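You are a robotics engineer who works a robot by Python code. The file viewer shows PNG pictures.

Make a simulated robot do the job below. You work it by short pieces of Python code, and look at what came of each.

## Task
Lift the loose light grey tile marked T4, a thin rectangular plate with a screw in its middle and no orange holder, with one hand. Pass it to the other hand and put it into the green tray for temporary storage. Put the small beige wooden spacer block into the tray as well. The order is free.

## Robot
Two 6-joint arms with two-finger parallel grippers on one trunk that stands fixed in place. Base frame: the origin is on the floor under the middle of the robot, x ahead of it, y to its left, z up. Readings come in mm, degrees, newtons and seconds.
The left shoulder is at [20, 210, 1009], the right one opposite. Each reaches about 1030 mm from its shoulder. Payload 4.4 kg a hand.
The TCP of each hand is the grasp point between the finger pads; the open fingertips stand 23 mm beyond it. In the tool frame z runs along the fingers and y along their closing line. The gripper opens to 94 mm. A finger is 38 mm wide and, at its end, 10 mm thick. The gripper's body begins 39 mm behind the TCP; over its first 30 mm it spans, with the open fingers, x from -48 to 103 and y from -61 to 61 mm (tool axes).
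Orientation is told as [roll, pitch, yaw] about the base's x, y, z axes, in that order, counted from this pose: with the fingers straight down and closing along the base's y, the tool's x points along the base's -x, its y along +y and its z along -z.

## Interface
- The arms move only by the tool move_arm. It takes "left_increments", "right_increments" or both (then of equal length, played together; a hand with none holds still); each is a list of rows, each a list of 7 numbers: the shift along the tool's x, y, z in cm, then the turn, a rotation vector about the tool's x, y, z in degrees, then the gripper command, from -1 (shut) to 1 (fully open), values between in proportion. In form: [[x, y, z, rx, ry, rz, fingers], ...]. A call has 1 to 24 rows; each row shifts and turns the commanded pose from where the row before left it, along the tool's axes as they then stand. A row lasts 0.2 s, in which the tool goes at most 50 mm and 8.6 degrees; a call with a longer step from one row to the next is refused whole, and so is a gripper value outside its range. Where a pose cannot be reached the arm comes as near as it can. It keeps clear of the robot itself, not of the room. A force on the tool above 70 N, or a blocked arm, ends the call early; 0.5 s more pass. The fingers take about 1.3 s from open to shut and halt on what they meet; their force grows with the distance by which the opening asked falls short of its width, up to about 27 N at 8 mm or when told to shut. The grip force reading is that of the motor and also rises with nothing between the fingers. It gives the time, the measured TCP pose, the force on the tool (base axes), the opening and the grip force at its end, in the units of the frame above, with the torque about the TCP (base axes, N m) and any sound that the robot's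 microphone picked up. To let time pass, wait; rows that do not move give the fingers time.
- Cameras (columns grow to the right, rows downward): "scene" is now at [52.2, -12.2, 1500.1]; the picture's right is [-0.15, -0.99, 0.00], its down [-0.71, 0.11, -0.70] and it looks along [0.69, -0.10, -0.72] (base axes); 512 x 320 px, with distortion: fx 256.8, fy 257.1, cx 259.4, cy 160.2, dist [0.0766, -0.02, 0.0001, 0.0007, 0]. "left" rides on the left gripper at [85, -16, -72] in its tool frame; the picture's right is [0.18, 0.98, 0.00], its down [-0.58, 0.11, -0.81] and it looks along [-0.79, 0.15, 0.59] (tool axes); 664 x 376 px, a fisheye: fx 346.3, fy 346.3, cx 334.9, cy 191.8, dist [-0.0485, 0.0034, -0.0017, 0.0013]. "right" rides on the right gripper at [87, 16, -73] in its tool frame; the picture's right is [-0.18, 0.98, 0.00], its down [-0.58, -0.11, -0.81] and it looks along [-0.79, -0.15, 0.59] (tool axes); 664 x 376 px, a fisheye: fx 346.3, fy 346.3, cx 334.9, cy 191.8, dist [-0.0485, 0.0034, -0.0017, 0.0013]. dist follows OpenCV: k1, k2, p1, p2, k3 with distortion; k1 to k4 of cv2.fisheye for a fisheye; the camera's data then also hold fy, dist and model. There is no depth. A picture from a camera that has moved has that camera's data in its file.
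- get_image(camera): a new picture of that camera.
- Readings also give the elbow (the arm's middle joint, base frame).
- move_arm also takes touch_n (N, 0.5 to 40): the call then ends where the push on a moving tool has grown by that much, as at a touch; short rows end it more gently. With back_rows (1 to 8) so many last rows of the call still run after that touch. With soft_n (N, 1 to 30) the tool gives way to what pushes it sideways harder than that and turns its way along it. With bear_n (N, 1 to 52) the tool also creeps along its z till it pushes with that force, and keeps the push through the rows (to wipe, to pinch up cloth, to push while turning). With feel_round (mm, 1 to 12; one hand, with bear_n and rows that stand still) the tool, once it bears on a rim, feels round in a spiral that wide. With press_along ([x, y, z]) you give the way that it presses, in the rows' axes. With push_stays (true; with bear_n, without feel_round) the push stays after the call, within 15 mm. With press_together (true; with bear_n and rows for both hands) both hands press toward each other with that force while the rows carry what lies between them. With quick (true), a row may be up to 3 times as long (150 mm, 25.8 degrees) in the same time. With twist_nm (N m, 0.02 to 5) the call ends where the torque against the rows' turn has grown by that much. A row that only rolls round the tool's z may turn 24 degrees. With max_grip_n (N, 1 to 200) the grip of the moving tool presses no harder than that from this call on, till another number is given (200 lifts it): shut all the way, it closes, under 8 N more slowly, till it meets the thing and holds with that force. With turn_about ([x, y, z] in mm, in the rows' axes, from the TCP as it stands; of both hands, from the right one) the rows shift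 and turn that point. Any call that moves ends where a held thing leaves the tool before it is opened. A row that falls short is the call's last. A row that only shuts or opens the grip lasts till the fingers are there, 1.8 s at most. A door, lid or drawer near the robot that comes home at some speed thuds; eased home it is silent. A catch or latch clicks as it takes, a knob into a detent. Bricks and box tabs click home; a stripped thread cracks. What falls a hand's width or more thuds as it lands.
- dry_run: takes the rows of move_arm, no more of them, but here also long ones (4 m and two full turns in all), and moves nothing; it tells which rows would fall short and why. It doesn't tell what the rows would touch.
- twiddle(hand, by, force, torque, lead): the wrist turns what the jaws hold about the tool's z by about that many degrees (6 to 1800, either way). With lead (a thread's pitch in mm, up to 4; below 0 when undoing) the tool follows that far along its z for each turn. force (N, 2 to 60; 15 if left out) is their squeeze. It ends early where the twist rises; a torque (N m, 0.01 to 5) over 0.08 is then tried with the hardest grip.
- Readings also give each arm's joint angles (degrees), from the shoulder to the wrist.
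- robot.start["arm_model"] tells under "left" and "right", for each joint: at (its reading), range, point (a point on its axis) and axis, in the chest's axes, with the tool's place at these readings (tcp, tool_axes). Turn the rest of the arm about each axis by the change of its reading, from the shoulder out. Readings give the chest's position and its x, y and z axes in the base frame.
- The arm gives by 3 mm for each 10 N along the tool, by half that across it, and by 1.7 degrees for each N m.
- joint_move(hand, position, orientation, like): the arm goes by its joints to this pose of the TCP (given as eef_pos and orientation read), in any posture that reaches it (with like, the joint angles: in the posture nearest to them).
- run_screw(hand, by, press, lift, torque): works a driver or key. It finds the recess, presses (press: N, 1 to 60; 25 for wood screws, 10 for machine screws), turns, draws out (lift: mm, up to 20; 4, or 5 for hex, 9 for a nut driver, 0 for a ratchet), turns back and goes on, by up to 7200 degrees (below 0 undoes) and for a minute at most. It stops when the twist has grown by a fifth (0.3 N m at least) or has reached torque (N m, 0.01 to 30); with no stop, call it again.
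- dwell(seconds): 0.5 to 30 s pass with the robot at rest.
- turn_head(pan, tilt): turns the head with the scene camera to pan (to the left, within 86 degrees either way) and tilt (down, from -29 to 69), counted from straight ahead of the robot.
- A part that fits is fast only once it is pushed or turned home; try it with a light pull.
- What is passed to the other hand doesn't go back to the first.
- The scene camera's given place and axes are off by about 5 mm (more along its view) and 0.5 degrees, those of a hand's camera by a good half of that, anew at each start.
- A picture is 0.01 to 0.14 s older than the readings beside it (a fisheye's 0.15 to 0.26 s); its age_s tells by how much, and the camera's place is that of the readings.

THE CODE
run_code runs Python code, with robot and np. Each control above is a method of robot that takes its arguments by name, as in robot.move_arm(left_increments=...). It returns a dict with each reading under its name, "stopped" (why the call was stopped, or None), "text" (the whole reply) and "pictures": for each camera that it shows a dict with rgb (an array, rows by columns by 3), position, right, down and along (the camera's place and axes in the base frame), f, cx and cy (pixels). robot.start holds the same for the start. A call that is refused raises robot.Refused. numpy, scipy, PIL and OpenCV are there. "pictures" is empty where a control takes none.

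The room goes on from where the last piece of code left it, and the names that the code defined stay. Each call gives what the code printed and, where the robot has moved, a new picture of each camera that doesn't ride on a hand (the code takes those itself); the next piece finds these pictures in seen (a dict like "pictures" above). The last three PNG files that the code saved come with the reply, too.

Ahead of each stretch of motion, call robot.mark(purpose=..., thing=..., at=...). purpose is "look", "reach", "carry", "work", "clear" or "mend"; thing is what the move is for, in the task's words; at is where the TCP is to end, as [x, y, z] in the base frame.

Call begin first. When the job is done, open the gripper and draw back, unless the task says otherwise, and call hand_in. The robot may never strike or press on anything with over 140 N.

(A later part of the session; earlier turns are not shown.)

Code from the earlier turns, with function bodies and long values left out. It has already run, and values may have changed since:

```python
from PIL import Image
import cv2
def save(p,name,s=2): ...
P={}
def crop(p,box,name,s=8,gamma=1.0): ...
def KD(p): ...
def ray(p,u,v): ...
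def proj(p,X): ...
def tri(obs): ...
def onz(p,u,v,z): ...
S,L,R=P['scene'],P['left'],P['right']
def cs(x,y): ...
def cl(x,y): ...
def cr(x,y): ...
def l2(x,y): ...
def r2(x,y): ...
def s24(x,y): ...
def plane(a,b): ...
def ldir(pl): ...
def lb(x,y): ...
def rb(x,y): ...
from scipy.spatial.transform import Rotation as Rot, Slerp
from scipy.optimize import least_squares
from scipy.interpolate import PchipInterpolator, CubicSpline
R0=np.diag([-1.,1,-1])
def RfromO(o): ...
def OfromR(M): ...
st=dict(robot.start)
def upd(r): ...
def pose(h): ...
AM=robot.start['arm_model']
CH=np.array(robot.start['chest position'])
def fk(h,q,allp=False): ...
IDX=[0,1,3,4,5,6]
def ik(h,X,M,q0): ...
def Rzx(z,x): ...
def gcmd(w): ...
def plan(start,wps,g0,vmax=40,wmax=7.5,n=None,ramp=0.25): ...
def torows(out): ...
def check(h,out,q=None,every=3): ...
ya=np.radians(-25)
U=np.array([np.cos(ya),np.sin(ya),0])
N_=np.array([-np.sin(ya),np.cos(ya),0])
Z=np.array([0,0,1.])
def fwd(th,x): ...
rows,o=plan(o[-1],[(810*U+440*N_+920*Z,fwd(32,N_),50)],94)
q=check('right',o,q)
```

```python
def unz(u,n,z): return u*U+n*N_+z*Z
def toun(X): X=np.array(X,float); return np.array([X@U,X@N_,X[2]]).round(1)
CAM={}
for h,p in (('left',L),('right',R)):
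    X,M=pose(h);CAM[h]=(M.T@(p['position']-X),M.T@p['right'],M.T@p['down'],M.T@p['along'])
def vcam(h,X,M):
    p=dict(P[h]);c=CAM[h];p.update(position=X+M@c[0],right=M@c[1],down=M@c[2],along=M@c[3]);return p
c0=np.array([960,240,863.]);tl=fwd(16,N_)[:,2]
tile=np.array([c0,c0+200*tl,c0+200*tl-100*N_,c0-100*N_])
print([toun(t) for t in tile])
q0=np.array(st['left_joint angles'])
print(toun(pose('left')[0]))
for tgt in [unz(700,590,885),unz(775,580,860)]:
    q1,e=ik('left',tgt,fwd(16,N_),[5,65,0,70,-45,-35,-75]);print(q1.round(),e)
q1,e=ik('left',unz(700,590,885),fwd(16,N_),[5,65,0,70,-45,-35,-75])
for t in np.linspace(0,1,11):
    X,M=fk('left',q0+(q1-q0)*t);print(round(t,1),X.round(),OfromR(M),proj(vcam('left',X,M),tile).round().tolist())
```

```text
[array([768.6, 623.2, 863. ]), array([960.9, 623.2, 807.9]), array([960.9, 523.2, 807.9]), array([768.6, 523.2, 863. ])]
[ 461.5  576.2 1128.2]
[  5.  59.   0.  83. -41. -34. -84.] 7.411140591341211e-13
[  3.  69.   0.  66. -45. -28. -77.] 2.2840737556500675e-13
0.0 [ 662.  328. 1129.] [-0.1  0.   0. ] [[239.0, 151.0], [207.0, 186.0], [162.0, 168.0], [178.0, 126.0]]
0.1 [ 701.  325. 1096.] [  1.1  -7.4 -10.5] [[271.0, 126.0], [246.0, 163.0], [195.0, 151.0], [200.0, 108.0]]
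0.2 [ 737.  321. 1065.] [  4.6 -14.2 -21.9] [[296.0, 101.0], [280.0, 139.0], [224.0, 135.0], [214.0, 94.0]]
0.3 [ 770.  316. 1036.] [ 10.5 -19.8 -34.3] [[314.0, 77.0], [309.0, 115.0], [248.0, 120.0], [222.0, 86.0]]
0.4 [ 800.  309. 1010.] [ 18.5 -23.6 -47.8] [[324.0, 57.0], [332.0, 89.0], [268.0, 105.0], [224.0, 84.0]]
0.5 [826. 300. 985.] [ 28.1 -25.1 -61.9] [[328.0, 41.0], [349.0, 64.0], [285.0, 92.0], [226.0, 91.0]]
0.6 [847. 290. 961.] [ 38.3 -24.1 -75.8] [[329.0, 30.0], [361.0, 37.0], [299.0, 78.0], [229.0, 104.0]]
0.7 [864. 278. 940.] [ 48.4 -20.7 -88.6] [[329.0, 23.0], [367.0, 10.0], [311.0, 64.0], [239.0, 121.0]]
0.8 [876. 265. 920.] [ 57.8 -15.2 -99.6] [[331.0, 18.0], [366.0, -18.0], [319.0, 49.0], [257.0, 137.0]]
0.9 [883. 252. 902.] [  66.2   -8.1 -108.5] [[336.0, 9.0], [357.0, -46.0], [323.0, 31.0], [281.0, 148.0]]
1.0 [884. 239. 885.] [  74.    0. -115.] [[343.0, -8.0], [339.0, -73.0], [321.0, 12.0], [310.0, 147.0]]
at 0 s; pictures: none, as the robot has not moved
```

```python
def prof(N,ramp=0.3):
    t=(np.arange(N)+.5)/N;v=np.minimum(1,np.minimum(t,1-t)/ramp);return np.r_[0,np.cumsum(v)]/v.sum()
def jpath(h,qs,gs,N,knots=None,end=None):
    """joint-wise path from the present pose through qs; model offset is kept/blended"""
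    qa=np.array([st[h+'_joint angles']]+list(qs),float);X0,M0=pose(h)
    qa[0]=ik(h,X0,M0,qa[0])[0]
    kn=np.linspace(0,1,len(qa)) if knots is None else np.array(knots,float)
    f=PchipInterpolator(kn,qa);out=[]
    for s in prof(N):
        X,M=fk(h,f(min(s,1)));M=Rot.from_matrix(M).as_matrix();out.append((X,M,float(np.interp(s,kn,gs))))
    out[0]=(X0,M0,gs[0])
    return torows(out),out
def show(r,hs=('left','right')):
    upd(r);print('stopped',r['stopped'],'t',r['time'])
    for h in hs: print(h,st[h+'_eef_pos'],toun(st[h+'_eef_pos']),st[h+'_orientation'],'F',st[h+'_contact_force'],'M',st[h+'_moment'],'w',st[h+'_width'],'g',st[h+'_grasp_force'],'q',st[h+'_joint angles'])
    for l in r['text'].split('\n'):
        if not any(l.startswith(k) for k in ('left_','right_','chest','head','time')): print('  >',l)
def pic(c): return robot.get_image(camera=c)['pictures'][c]
rows,o=jpath('left',[q0+(q1-q0)*0.45],[94,94],11)
print(np.round(rows,1))
print(robot.dry_run(left_increments=rows)['text'])
robot.mark(purpose='reach',thing='light grey tile T4',at=o[-1][0].round().tolist())
r=robot.move_arm(left_increments=rows);show(r);print(o[-1][0],OfromR(o[-1][1]),r['pictures'].keys())
L1=pic('left');save(L1,'a.png')
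```

```text
[[-0.3 -0.   0.3  0.  -0.7  0.9  1. ]
 [-1.  -0.   0.9 -0.  -2.   2.7  1. ]
 [-1.6 -0.   1.5 -0.2 -3.3  4.6  1. ]
 [-2.   0.1  2.  -0.6 -4.3  6.2  1. ]
 [-1.7  0.2  2.1 -0.9 -4.2  6.3  1. ]
 [-1.5  0.3  2.1 -1.2 -4.2  6.4  1. ]
 [-1.2  0.3  2.2 -1.4 -4.1  6.5  1. ]
 [-1.   0.3  2.1 -1.7 -4.   6.5  1. ]
 [-0.6  0.2  1.6 -1.5 -3.   4.9  1. ]
 [-0.3  0.1  1.  -0.9 -1.7  3.   1. ]
 [-0.1  0.   0.3 -0.3 -0.6  1.   1. ]]
every row is in reach
stopped None t 2.6
left [813.9, 304.0, 998.2] [609.2 619.5 998.2] [23.1, -24.8, -54.8] F [-1.3, -0.8, 0.5] M [0.0, -0.01, -0.04] w 93.8 g 0.1 q [-0.4, 43.0, 0.0, 81.4, -29.5, 24.8, -31.6]
right [593.1, -229.8, 1182.0] [ 634.6   42.4 1182. ] [0.0, 0.0, 0.0] F [0.0, -0.2, 0.3] M [-0.03, 0.0, 0.01] w 94.0 g 0.0 q [-16.5, 21.9, 0.0, 90.7, -20.0, 74.3, 23.1]
  > left joints allow a turn about the tool's z of: [140.0, -200.0]
[813.37558018 304.54875189 996.89832653] [ 23.1 -24.7 -54.8] dict_keys([])
at 3 s; pictures: scene, a.png
```

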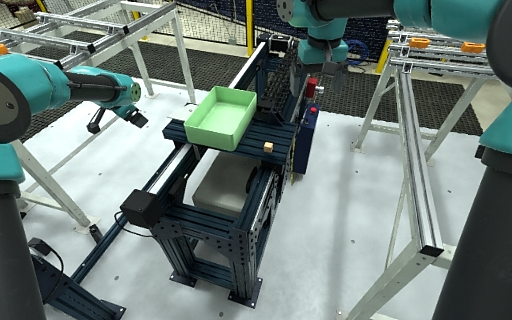

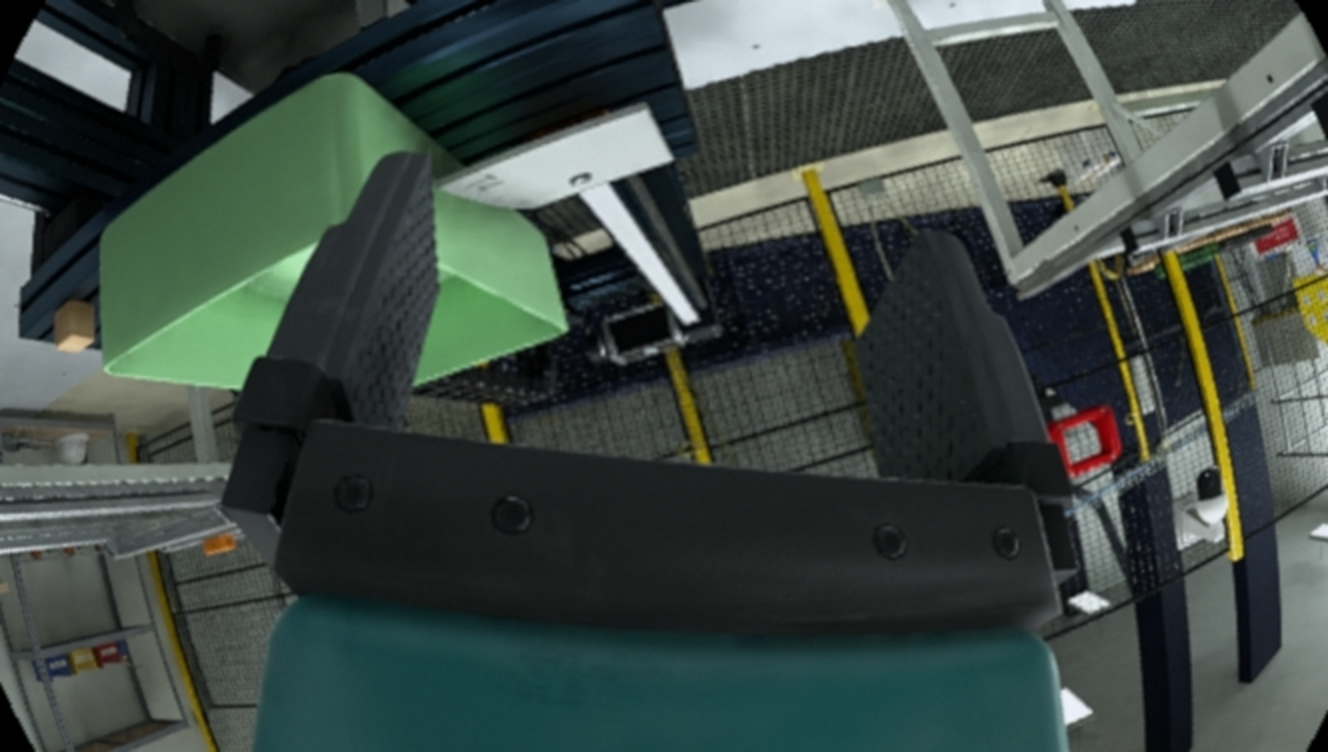

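```python
def avgpic(c,n=4):
    ps=[pic(c) for i in range(n)];p=dict(ps[-1]);p['rgb']=np.mean([x['rgb'] for x in ps],0).round().astype(np.uint8);return p
L1=pic('left')
crop(L1,(205,30,365,125),'a.png',9,0.7)
S1=pic('scene');crop(S1,(50,50,170,150),'b.png',9,0.7)
```

```text
at 3 s; pictures: a.png, b.png
```

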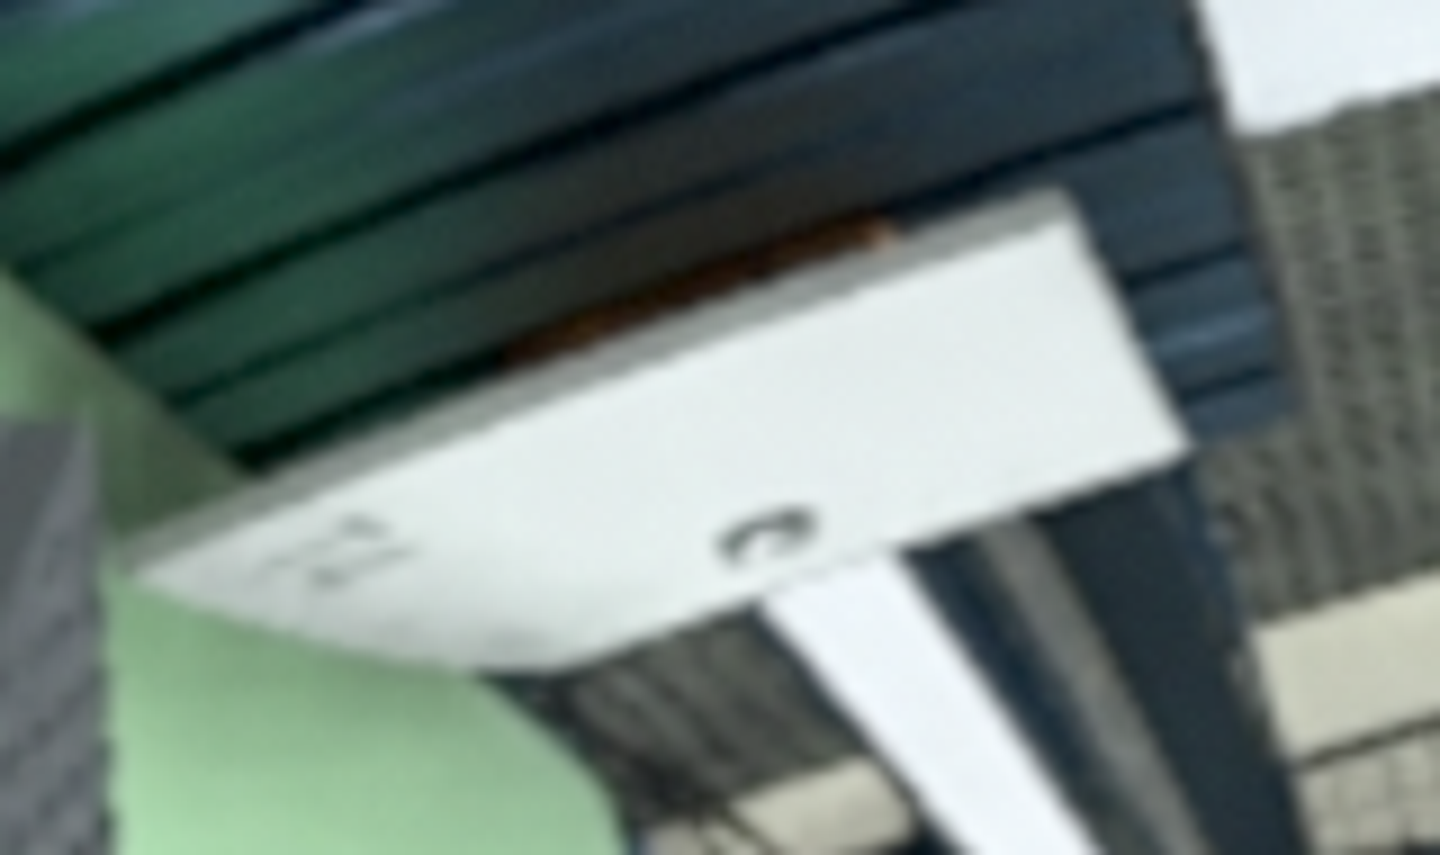

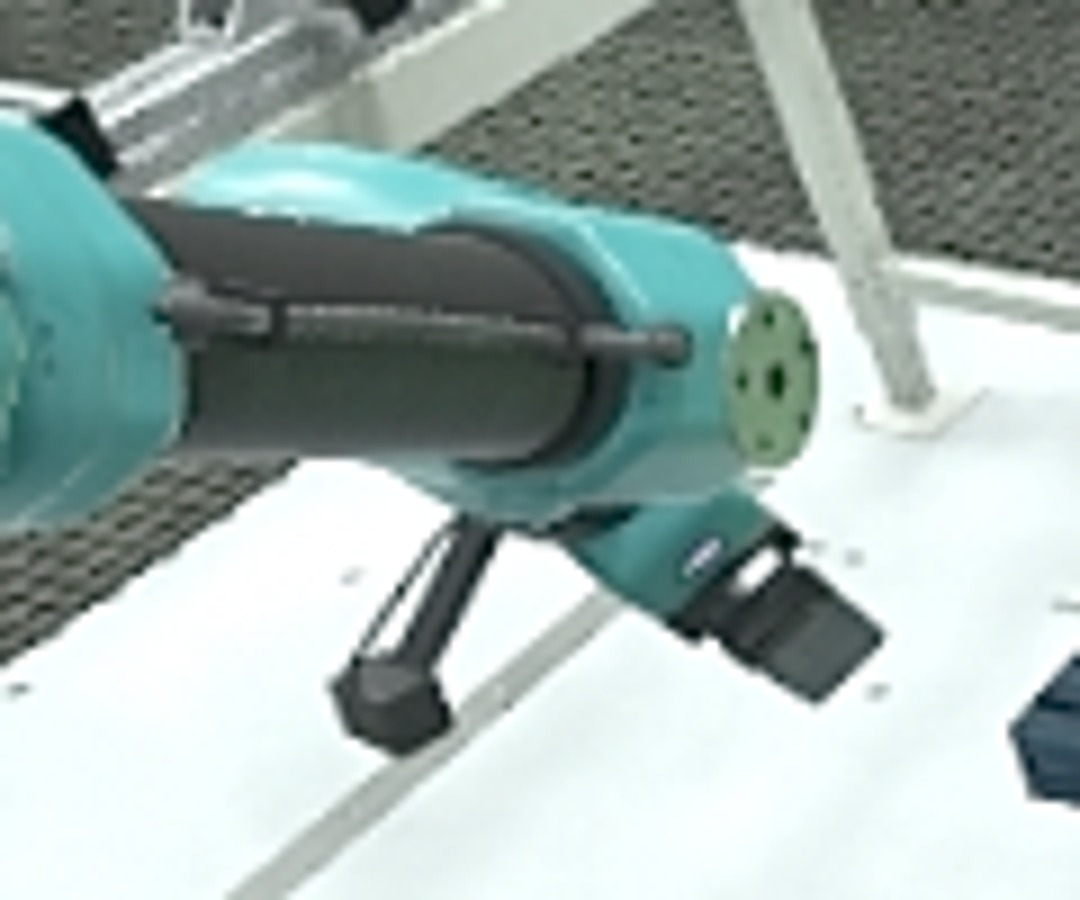

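```python
def l9(x,y): return (L1,205+x/9-.5,30+y/9-.5)
print('nl',tri([l9(1075,215),cl(565,590),cr(596,545)]),tri([l9(1075,215),cl(565,590),cr(596,545),s24(165,597)]))
print('fl',tri([l9(1191,447),cl(348,812)]),tri([l9(1191,447),s24(740,288)]))
print('screw',tri([l9(767,540),s24(735,445)]))
print('beam far',tri([l9(1292,415),cl(402,842),cs(335,293)]))
obs=[(0,l9(1075,215)),(1,l9(1191,447)),(2,l9(530,678)),(3,l9(135,575)),(0,cl(565,590)),(0,cr(596,545)),(0,s24(165,597)),(4,s24(735,445)),(4,l9(767,540))]
def tp(x):
    M=Rot.from_rotvec(x[3:6]).as_matrix();a,b=x[6]/2,x[7]/2
    return np.array([[-a,b,0],[a,b,0],[a,-b,0],[-a,-b,0],[0,0,x[8]]])@M.T+x[:3]
def f(x):
    T=tp(x);return np.concatenate([(proj(o[0],T[i])[0]-o[1:])*(1 if o[0] is L1 else .3) for i,o in obs])
s=least_squares(f,np.r_[1030,150,835,Rot.from_euler('ZY',[-25,16],degrees=True).as_rotvec(),200,100,2]);xt=s.x
print(xt.round(2),Rot.from_rotvec(xt[3:6]).as_euler('ZYX',degrees=True),s.fun.round(1));T=tp(xt);print(T.round(1),[toun(t) for t in T])
def rect(p,O,ex,ey,w,h,s=6):
    a,b=np.meshgrid(np.arange(w*s)/s,np.arange(h*s)/s);X=O+a.reshape(-1,1)*ex+b.reshape(-1,1)*ey
    uv=proj(p,X).reshape(a.shape+(2,)).astype(np.float32);return cv2.remap(p['rgb'],uv[...,0],uv[...,1],cv2.INTER_CUBIC)
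Mt=Rot.from_rotvec(xt[3:6]).as_matrix()
im=rect(L1,T[1]+10*Mt[:,0]+10*Mt[:,1],-Mt[:,1],-Mt[:,0],int(xt[7]+20),int(xt[6]+20),4)
Image.fromarray((np.clip((im/255.-.4)/.5,0,1)*255).astype(np.uint8)).save('a.png')
```

```text
nl (array([957.1, 239.5, 866.7]), [2.6, 3.0, 2.7]) (array([958.4, 238.2, 866.7]), [1.6, 4.0, 3.3, 3.9])
fl (array([1101.8,  169.2,  826.2]), [1.7, 1.7]) (array([1125.2,  156.1,  813.6]), [0.7, 0.7])
screw (array([1021.1,  147. ,  847.5]), [1.0, 1.0])
beam far (array([1134.4,  174.4,  814. ]), [4.1, 5.2, 3.5])
[1001.11  159.78  849.85    0.05    0.25   -0.45  149.48  102.51    6.97] [-25.76732829  14.25318914  -0.37591715] [ 0.3 -0.2 -0.1 -0.1  0.3 -0.  -0.1 -0.  -1.   0.   0.   0.6 -0.2  0.1 -1.   0.4 -0.4  0.2]
[[ 958.1  237.5  867.9]
 [1088.6  174.5  831.1]
 [1044.1   82.1  831.8]
 [ 913.7  145.1  868.6]
 [1002.7  159.1  856.6]] [array([768. , 620.1, 867.9]), array([912.8, 618.2, 831.1]), array([911.6, 515.7, 831.8]), array([766.7, 517.6, 868.6]), array([841.5, 567.9, 856.6])]
at 3 s; pictures: a.png
```

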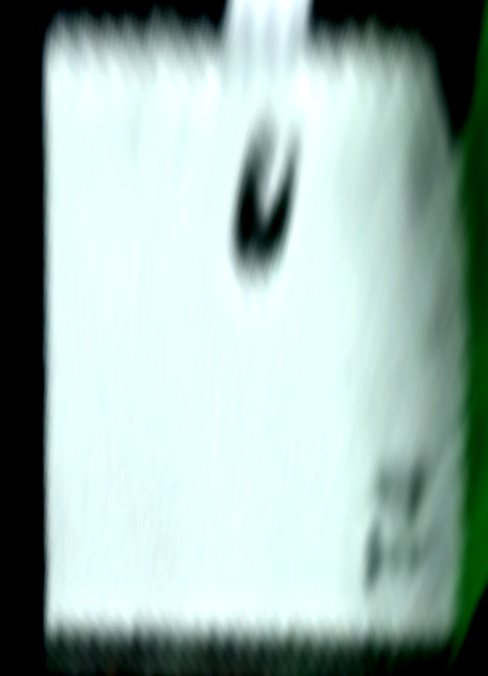

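```python
def onplane(o,X0,n):
    p,d=ray(*o);return p+d*((X0-p)@n)/(d@n)
a=S1['rgb'][95:125,162:202].astype(float)
b=(S['rgb'][95:125,162:202].astype(float)+a)/2
ch=b[...,1]-b[...,2];ch=np.clip((ch+6)*20,0,255).astype(np.uint8)
g=np.clip((b[...,1]-200)*4.5,0,255).astype(np.uint8)
Image.fromarray(np.vstack([ch,g])).resize((40*18,60*18),Image.BICUBIC).save('a.png')
ny=Mt[:,1].copy();ny[2]=0
for xy in [(170,597),(400,450),(580,352),(660,312),(740,288)]: print('left edge',toun(onplane(s24(*xy),T[0],ny)))
for xy in [(565,590),(500,662),(425,742),(350,812)]: print('left edge L0',toun(onplane(cl(*xy),T[0],ny)))
for xy in [(135,575),(220,608),(330,642),(420,665),(530,678)]: print('right edge L1',toun(onplane(l9(*xy),T[3],ny)))
print('thick',toun(onplane(l9(1060,186),T[0],U)),toun(onplane(l9(1075,215),T[0],U)))
for z in (808,820,835):print('orange',toun(onz(*l9(875,205),z)),toun(onz(*l9(500,350),z)))
crop(R,(545,115,615,195),'b.png',12,3)
crop(L1,(0,20,300,210),'c.png',5,.8)
```

```text
left edge [773.5 620.1 866. ]
left edge [842.3 619.2 850.3]
left edge [900.3 618.6 833.7]
left edge [927.7 618.2 825.2]
left edge [955.  617.9 813.4]
left edge L0 [750.  620.3 881.3]
left edge L0 [788.8 619.9 873. ]
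left edge L0 [843.1 619.2 859.4]
left edge L0 [914.  618.4 836.4]
right edge L1 [766.9 517.6 868.5]
right edge L1 [789.4 517.3 864.4]
right edge L1 [823.7 516.9 856.8]
right edge L1 [857.3 516.5 848.4]
right edge L1 [909.2 515.9 832.7]
thick [768.  619.3 864.3] [768.  619.8 868. ]
orange [855.7 591.  808. ] [856.8 537.1 808. ]
orange [835.1 593.4 820. ] [836.2 542.6 820. ]
orange [809.5 596.5 835. ] [810.5 549.5 835. ]
at 3 s; pictures: a.png, b.png, c.png
```

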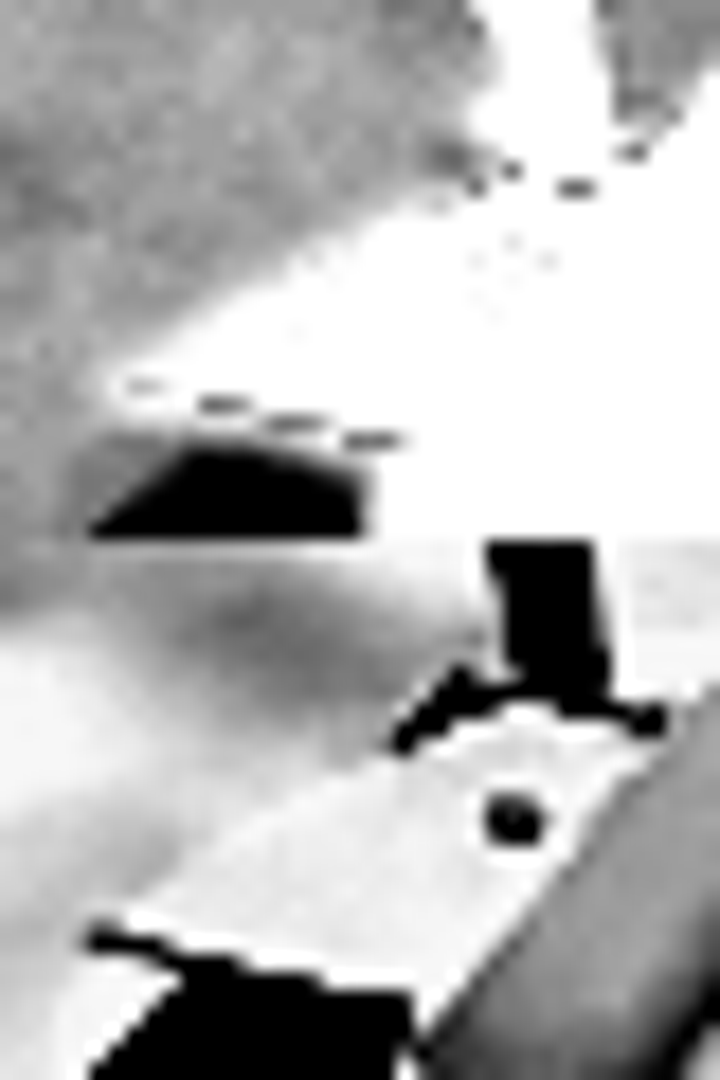

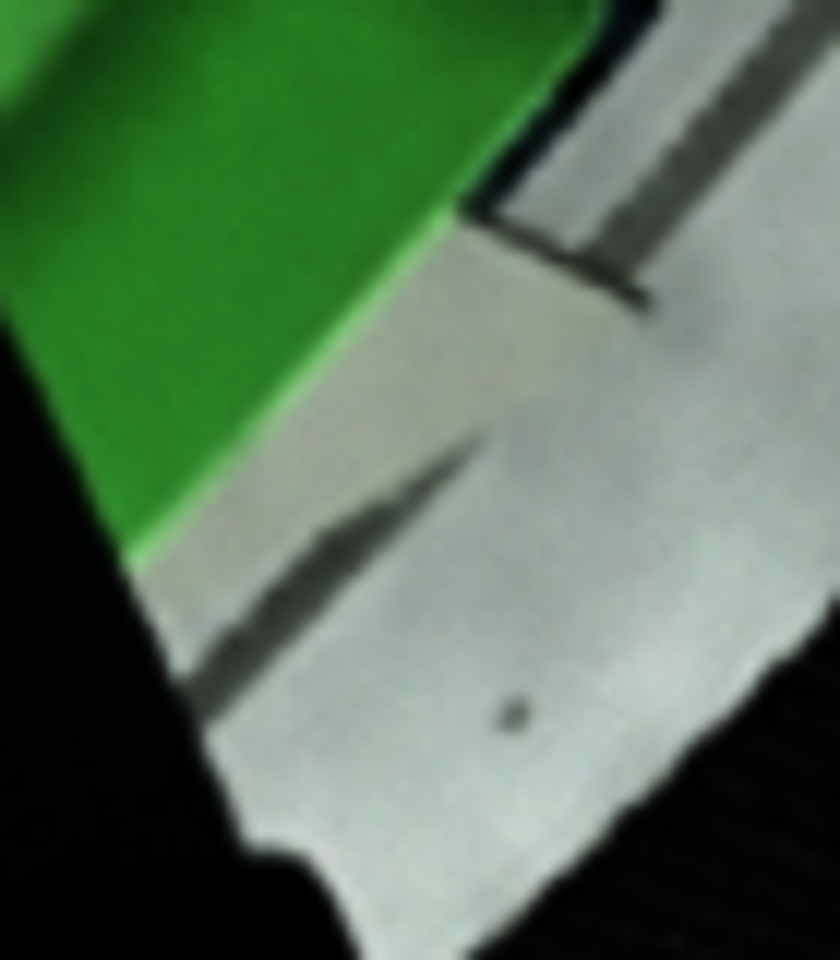

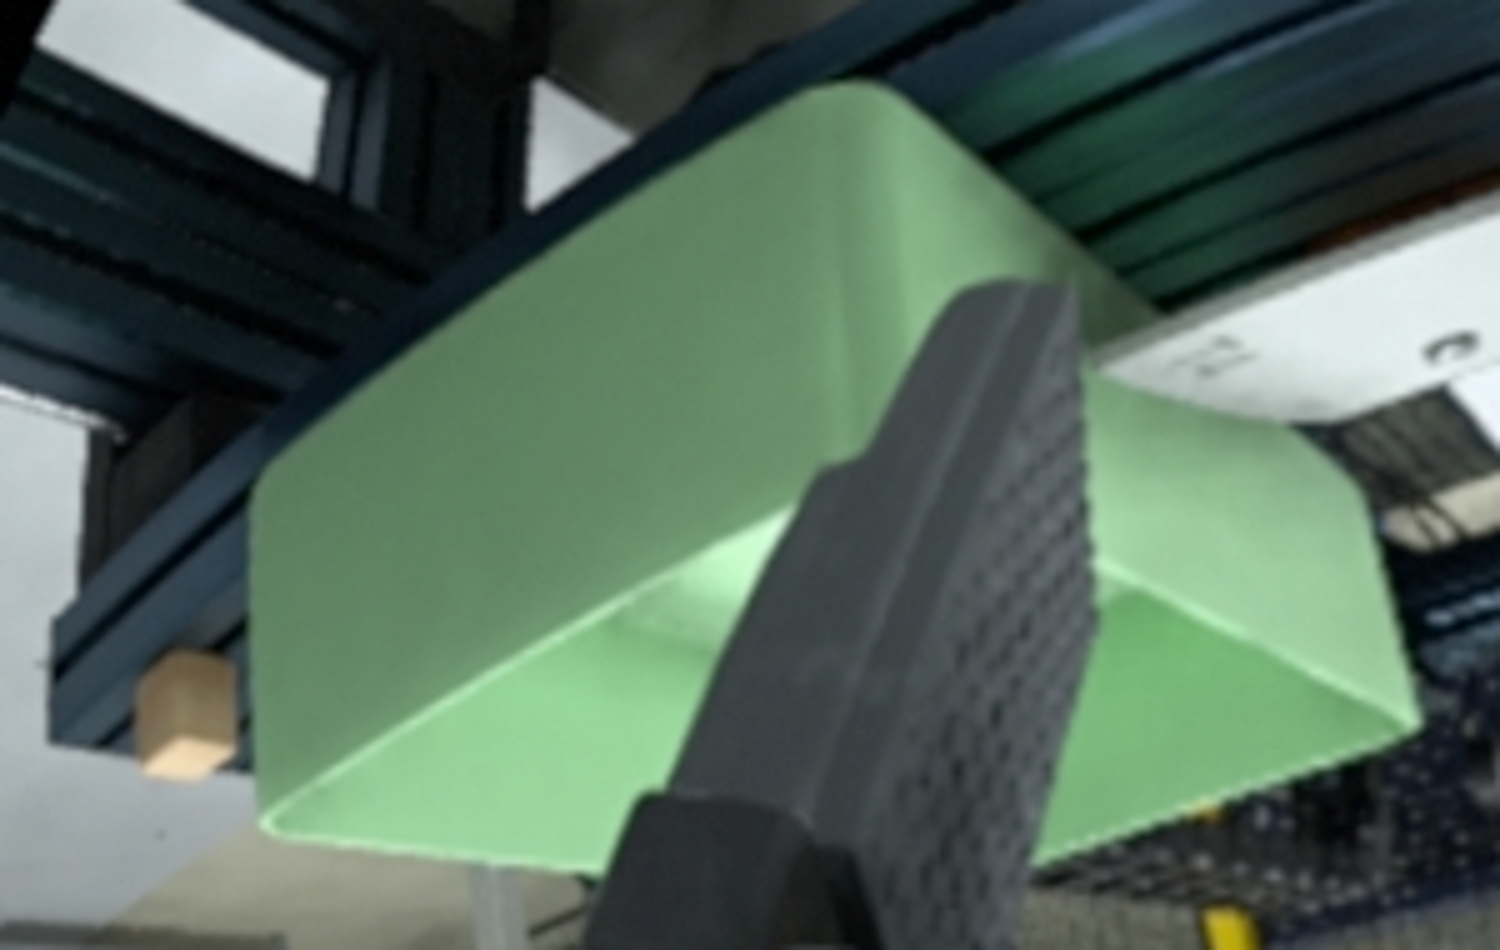

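```python
LA=avgpic('left',8)
e1=(unz(823.7,516.9,856.8)-unz(766.9,517.6,868.5));e1/=np.linalg.norm(e1)
im=rect(LA,T[3]+Mt[:,1]*40,e1,-Mt[:,1],60,40,14).astype(float).mean(2)
bg=cv2.GaussianBlur(im,(0,0),70);d=im-bg
im=np.clip(200+d*4,0,255).astype(np.uint8)
Image.fromarray(im).save('a.png')
crop(L,(500,230,620,330),'b.png',8,.8);crop(R,(50,240,150,340),'c.png',8,.8)
```

```text
at 3 s; pictures: a.png, b.png, c.png
```

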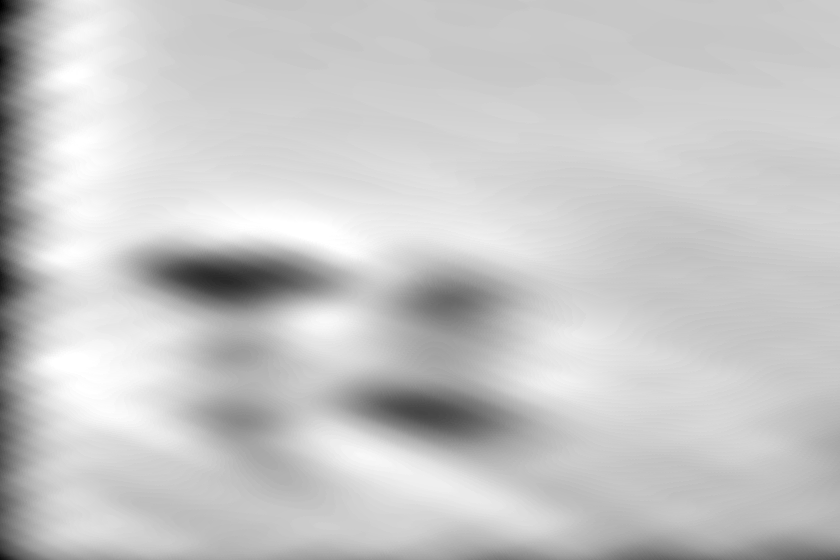

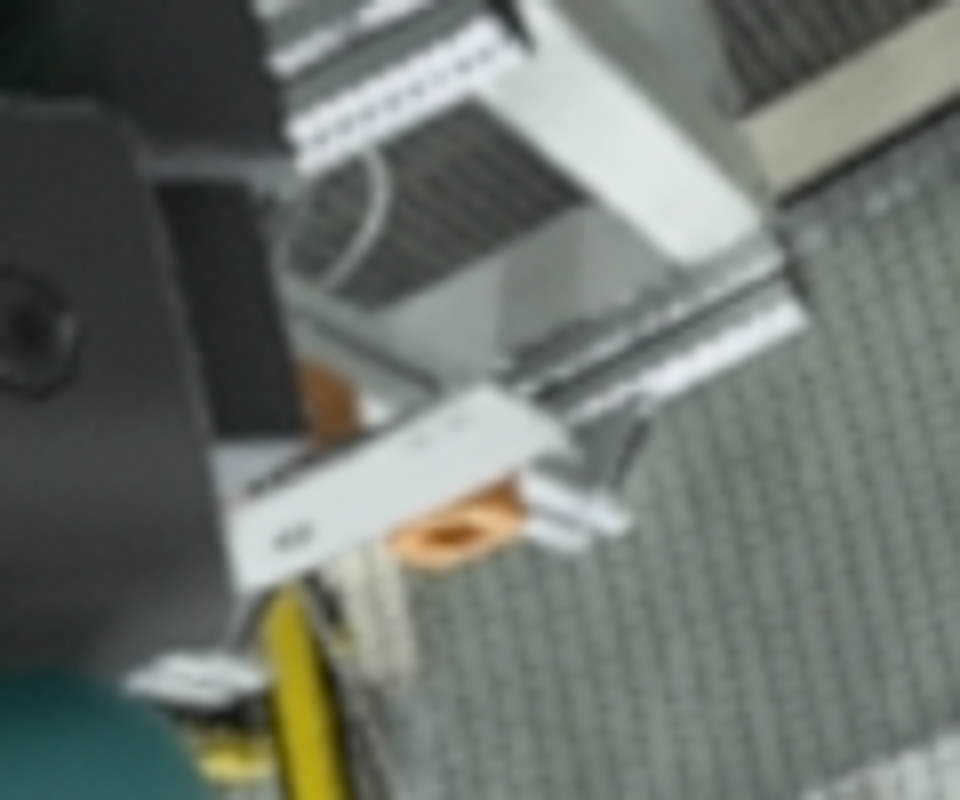

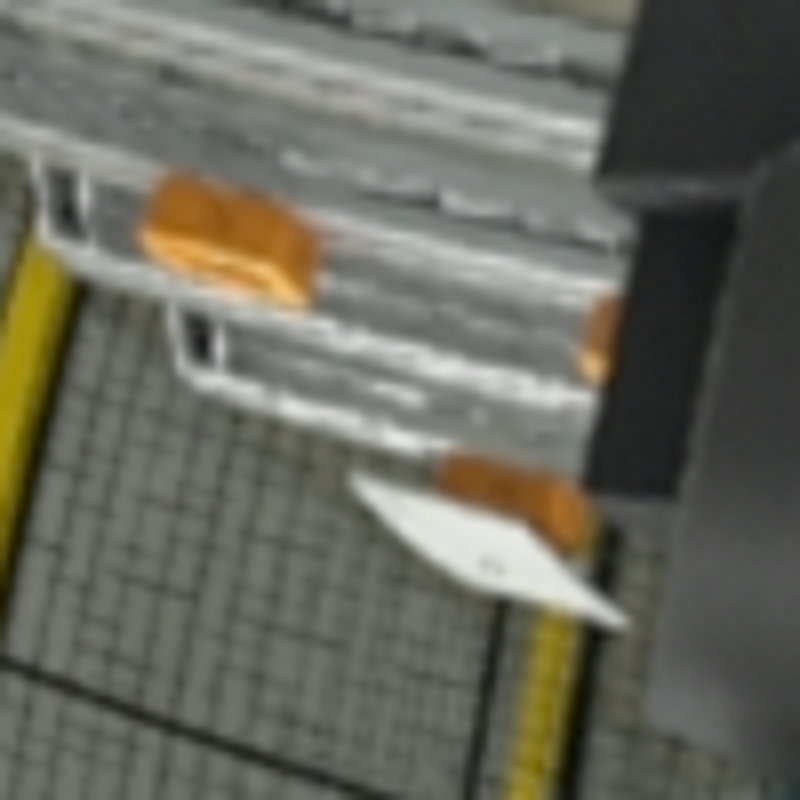

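```python
ya=np.radians(-25.3);U=np.array([np.cos(ya),np.sin(ya),0]);N_=np.array([-np.sin(ya),np.cos(ya),0])
print([toun(t) for t in T])
tgt=unz(718,588,875)
q1,e=ik('left',tgt,fwd(11,N_),[5,65,0,70,-45,-35,-75]);print(q1,e)
rows,o=jpath('left',[q1],[94,44],14)
for X,M,g in o: print(toun(X),OfromR(M),round(g))
print(np.round(rows,1))
print(robot.dry_run(left_increments=rows))
```

```text
[array([764.7, 624.1, 867.9]), array([909.6, 622.9, 831.1]), array([908.9, 520.4, 831.8]), array([764. , 521.6, 868.6]), array([838.5, 572.3, 856.6])]
[  5.01770783  62.9031524    0.          79.27974274 -40.30258079 -38.76300917 -84.3426714 ] 4.043460003268311e-13
[605.9 622.7 998.2] [ 23.1 -24.8 -54.8] 94
[608.2 622.9 996.4] [ 23.8 -24.9 -55.8] 93
[614.8 623.4 991. ] [ 25.9 -25.3 -58.7] 92
[625.5 624.  982.2] [ 29.5 -25.6 -63.6] 89
[639.7 624.1 970.3] [ 34.7 -25.6 -70.4] 84
[655.5 623.1 956.4] [ 41.1 -24.7 -78.3] 79
[669.7 620.9 943.2] [ 47.4 -22.9 -85.8] 74
[682.3 617.6 930.5] [ 53.4 -20.4 -92.7] 69
[693.3 613.3 918.3] [ 59.2 -17.1 -98.9] 64
[702.4 608.  906.6] [  64.6  -13.3 -104.3] 59
[709.6 601.8 895.3] [  69.7   -9.  -108.9] 54
[714.2 596.1 886.3] [  73.9   -5.2 -112. ] 49
[716.6 591.7 880. ] [  76.7   -2.3 -114. ] 46
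[717.7 588.9 876.2] [  78.4   -0.6 -115. ] 45
[718. 588. 875.] [  79.     0.  -115.3] 44
[[-0.1  0.   0.3 -0.3 -0.5  0.7  1. ]
 [-0.3  0.1  0.8 -0.9 -1.4  2.2  0.9]
 [-0.4  0.1  1.3 -1.5 -2.4  3.7  0.9]
 [-0.5  0.   1.8 -2.3 -3.2  5.2  0.8]
 [-0.5 -0.1  2.  -3.  -3.7  6.2  0.7]
 [-0.4 -0.3  1.9 -3.2 -3.5  6.1  0.6]
 [-0.3 -0.5  1.7 -3.5 -3.3  6.1  0.5]
 [-0.3 -0.6  1.5 -3.8 -3.1  5.9  0.4]
 [-0.4 -0.8  1.3 -4.  -2.8  5.8  0.3]
 [-0.5 -0.9  1.1 -4.3 -2.5  5.7  0.1]
 [-0.5 -0.8  0.7 -3.7 -1.8  4.6  0.1]
 [-0.4 -0.6  0.4 -2.7 -1.1  3.2 -0. ]
 [-0.3 -0.3  0.2 -1.7 -0.6  1.9 -0.1]
 [-0.1 -0.1  0.1 -0.6 -0.2  0.6 -0.1]]
{'stopped': None, 'text': 'every row is in reach', 'every row is in reach': '', 'pictures': {}}
at 3 s; pictures: scene
```

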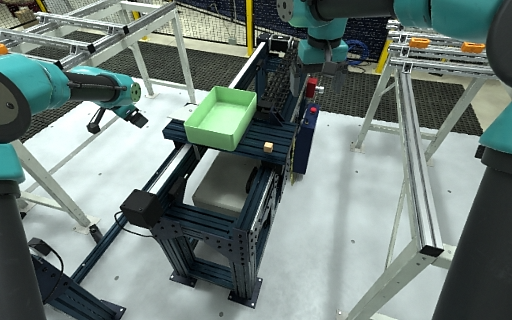

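```python
robot.mark(purpose='reach',thing='light grey tile T4',at=o[-1][0].round().tolist())
r=robot.move_arm(left_increments=rows);show(r,['left']);print(o[-1][0],OfromR(o[-1][1]))
L2=avgpic('left',3);save(L2,'a.png')
```

```text
stopped None t 5.9
left [900.8, 226.8, 874.1] [717.5 590.  874.1] [78.9, 0.1, -115.2] F [0.2, 0.2, 0.2] M [0.0, 0.03, -0.05] w 43.6 g 0.0 q [5.2, 63.0, 0.0, 79.1, -40.4, -38.7, -84.5]
  > left joints allow a turn about the tool's z of: [80.0, -250.0]
[900.41769433 224.75759329 875.        ] [  79.     0.  -115.3]
at 6 s; pictures: scene, a.png
```

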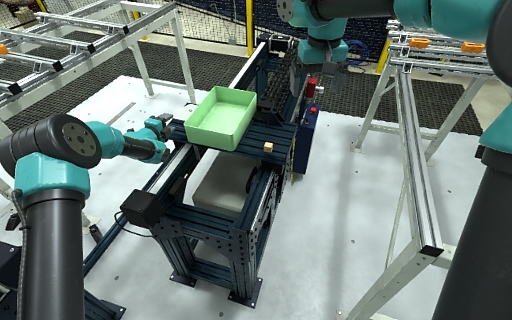

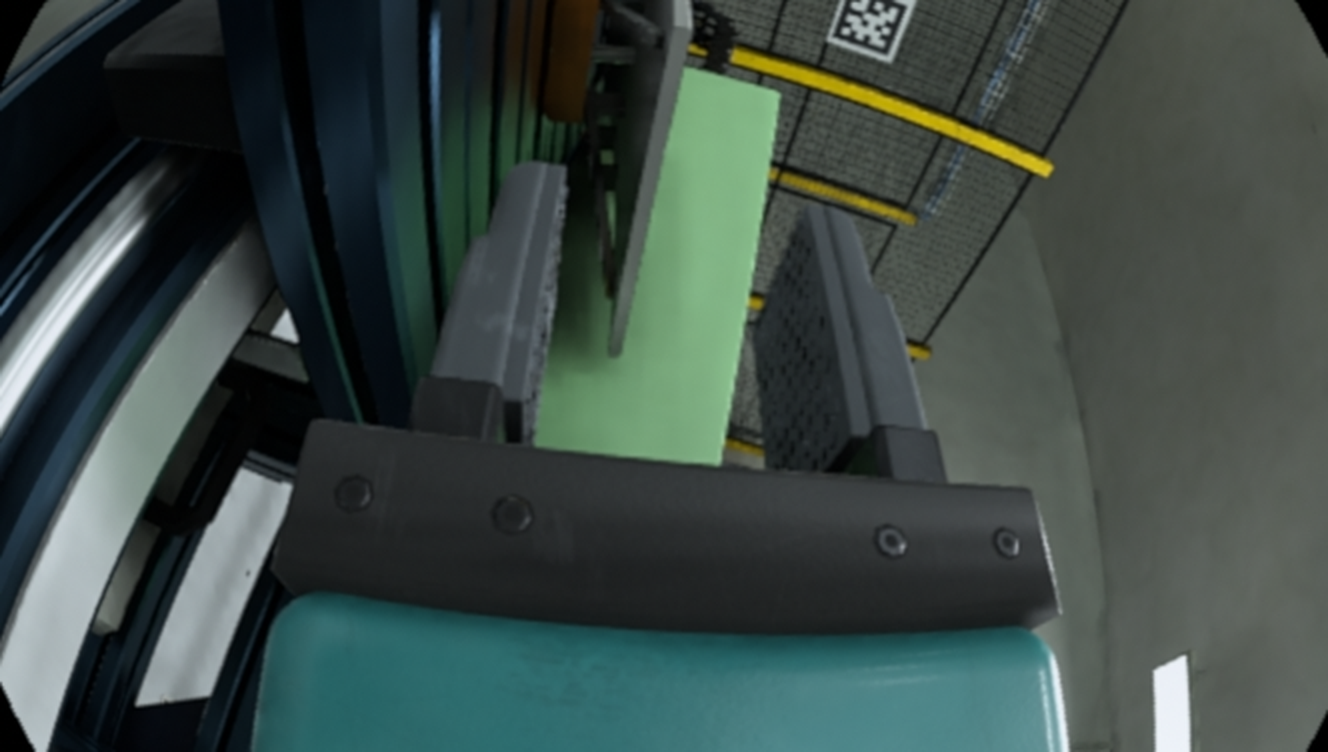

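```python
def persp(p,along,down,f=900,w=1200,h=900,gamma=.6):
    al=np.array(along,float);al/=np.linalg.norm(al);dn=np.array(down,float);dn=dn-al*(dn@al);dn/=np.linalg.norm(dn);rt=np.cross(dn,al)
    a,b=np.meshgrid((np.arange(w)-w/2)/f,(np.arange(h)-h/2)/f);X=p['position']+100*(al+a.reshape(-1,1)*rt+b.reshape(-1,1)*dn)
    uv=proj(p,X).reshape(h,w,2).astype(np.float32);im=cv2.remap(p['rgb'],uv[...,0],uv[...,1],cv2.INTER_CUBIC)
    im=((im/255.)**gamma*255).astype(np.uint8)
    return dict(rgb=im,position=p['position'],right=rt,down=dn,along=al,f=f,fy=f,cx=w/2,cy=h/2,dist=np.zeros(5),model='radial')
V2=persp(L2,unz(800,560,845)-L2['position'],-Z,f=1800,w=1400,h=800,gamma=.5);save(V2,'a.png',1)
```

```text
at 6 s; pictures: a.png
```

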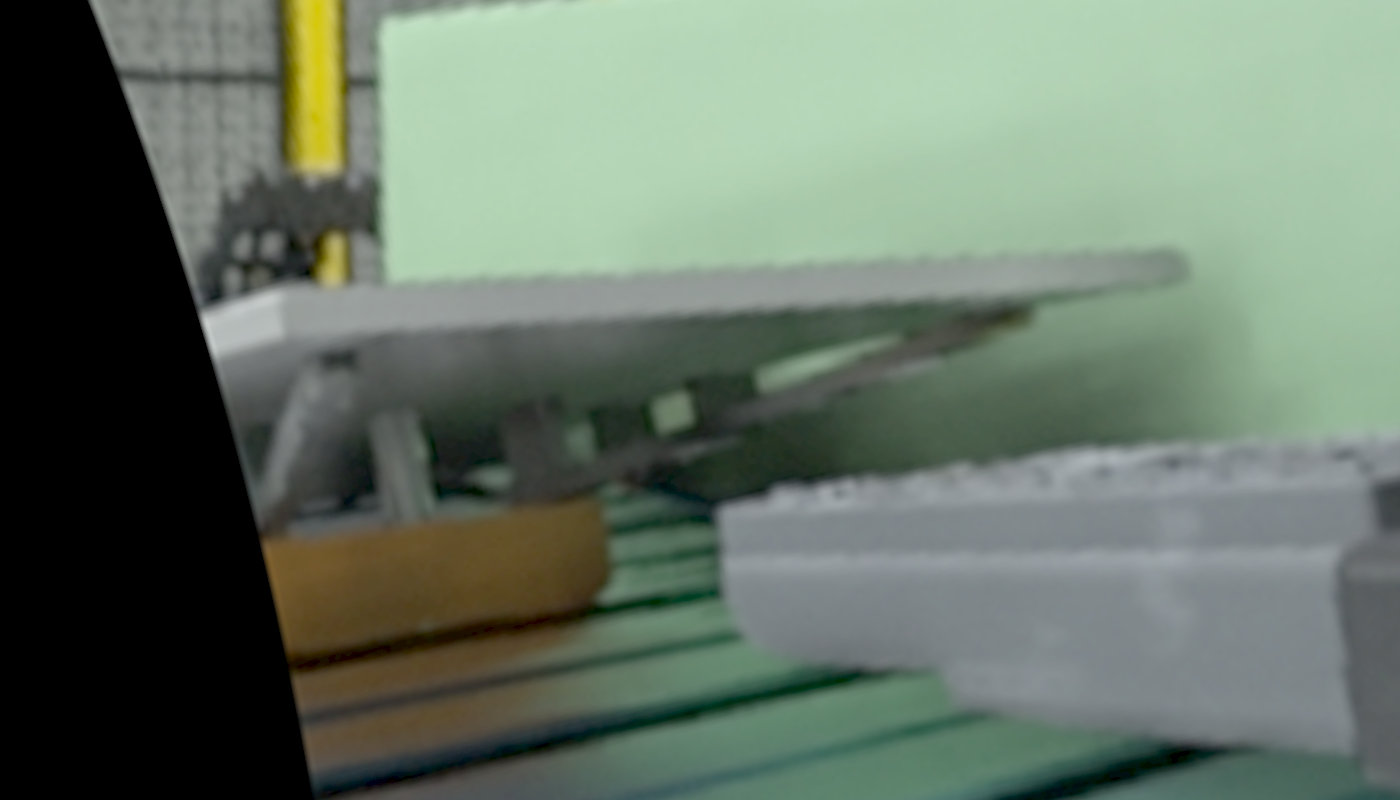

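```python
def v2(x,y): return (V2,x,y)
def tu(obs):
    X,e=tri(obs);return toun(X),e
print('nl top',tu([v2(283,287),l9(1075,215)]),tu([v2(283,287),l9(1075,215),cl(565,590)]))
print('nl bot',tu([v2(285,340),l9(1060,186)]))
print('nr top',tu([v2(1185,249),l9(135,575)]))
print('nr bot',tu([v2(1187,280),l9(115,555)]))
print('tray fl top',tu([v2(380,17),(L1,1422/5-.5,20+725/5-.5)]))
def along_u(o,us): return [toun(onplane(o,U*u,U)) for u in us]
print('legL',along_u(v2(335,355),[770,775,780,785,790]))
print('legL inner',along_u(v2(358,385),[770,775,780,785,790]))
print('legR',along_u(v2(1015,315),[770,775,780,785,790]))
print('legL low',along_u(v2(265,530),[820,830,840,850]))
print('legR low',along_u(v2(560,490),[820,830,840,850]))
print('post',along_u(v2(395,415),[840,850,860]),along_u(v2(412,520),[840,850,860]))
print('orange',along_u(v2(600,600),[830,840,850,860]),along_u(v2(595,503),[830,840,850,860]))
print('orange b',along_u(v2(290,662),[830,840,850,860]),along_u(v2(560,620),[830,840,850,860]))
V3=persp(L2,unz(850,570,840)-L2['position'],-Z,f=4000,w=1400,h=900,gamma=.4);save(V3,'a.png',1)
# fingers for camera check
X,M=pose('left');w=st['left_width']/2
pts=np.array([[19,-w,23],[19,w,23],[-19,w,23],[-19,-w,23]])@M.T+X
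print(proj(L2,pts)*2+1)
```

```text
nl top (array([770.5, 622. , 863.1]), [2.2, 2.2]) (array([763.7, 625.4, 865.6]), [3.8, 3.0, 3.5])
nl bot (array([771.1, 621.6, 859. ]), [2.0, 2.0])
nr top (array([771.6, 517.3, 862.5]), [1.8, 1.8])
nr bot (array([772.7, 515. , 858.8]), [1.6, 1.6])
tray fl top (array([987.3, 505.6, 899.6]), [1.6, 1.6])
legL [array([770. , 616.3, 856.5]), array([775. , 614. , 855.9]), array([780. , 611.7, 855.2]), array([785. , 609.4, 854.6]), array([790. , 607.1, 854. ])]
legL inner [array([770. , 614.5, 854. ]), array([775. , 612.1, 853.3]), array([780. , 609.7, 852.6]), array([785. , 607.4, 851.9]), array([790. , 605. , 851.2])]
legR [array([770. , 543. , 855.5]), array([775. , 537.8, 854.9]), array([780. , 532.6, 854.2]), array([785. , 527.4, 853.6]), array([790. , 522.2, 852.9])]
legL low [array([820. , 601.7, 832.5]), array([830. , 597.6, 830.2]), array([840. , 593.5, 828. ]), array([850. , 589.4, 825.7])]
legR low [array([820. , 565.5, 832.6]), array([830. , 559.3, 830.4]), array([840. , 553.2, 828.1]), array([850. , 547. , 825.9])]
post [array([840. , 576.5, 840. ]), array([850. , 571.5, 838.4]), array([860. , 566.5, 836.7])] [array([840. , 574.5, 826.8]), array([850. , 569.4, 824.5]), array([860. , 564.3, 822.2])]
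orange [array([830. , 553.6, 815.7]), array([840. , 547.1, 812.6]), array([850. , 540.6, 809.6]), array([860. , 534.1, 806.5])] [array([830. , 554.3, 828.2]), array([840. , 547.8, 825.8]), array([850. , 541.3, 823.4]), array([860. , 534.9, 821.1])]
orange b [array([830. , 595.2, 814.8]), array([840. , 591. , 811.7]), array([850. , 586.7, 808.6]), array([860. , 582.4, 805.5])] [array([830. , 559.6, 814. ]), array([840. , 553.4, 810.9]), array([850. , 547.2, 807.8]), array([860. , 541. , 804.6])]
[[564.63129677 148.29861869]
 [819.68982837 187.49282302]
 [760.44720291 328.38338862]
 [550.53995748 303.10755203]]
at 6 s; pictures: a.png
```

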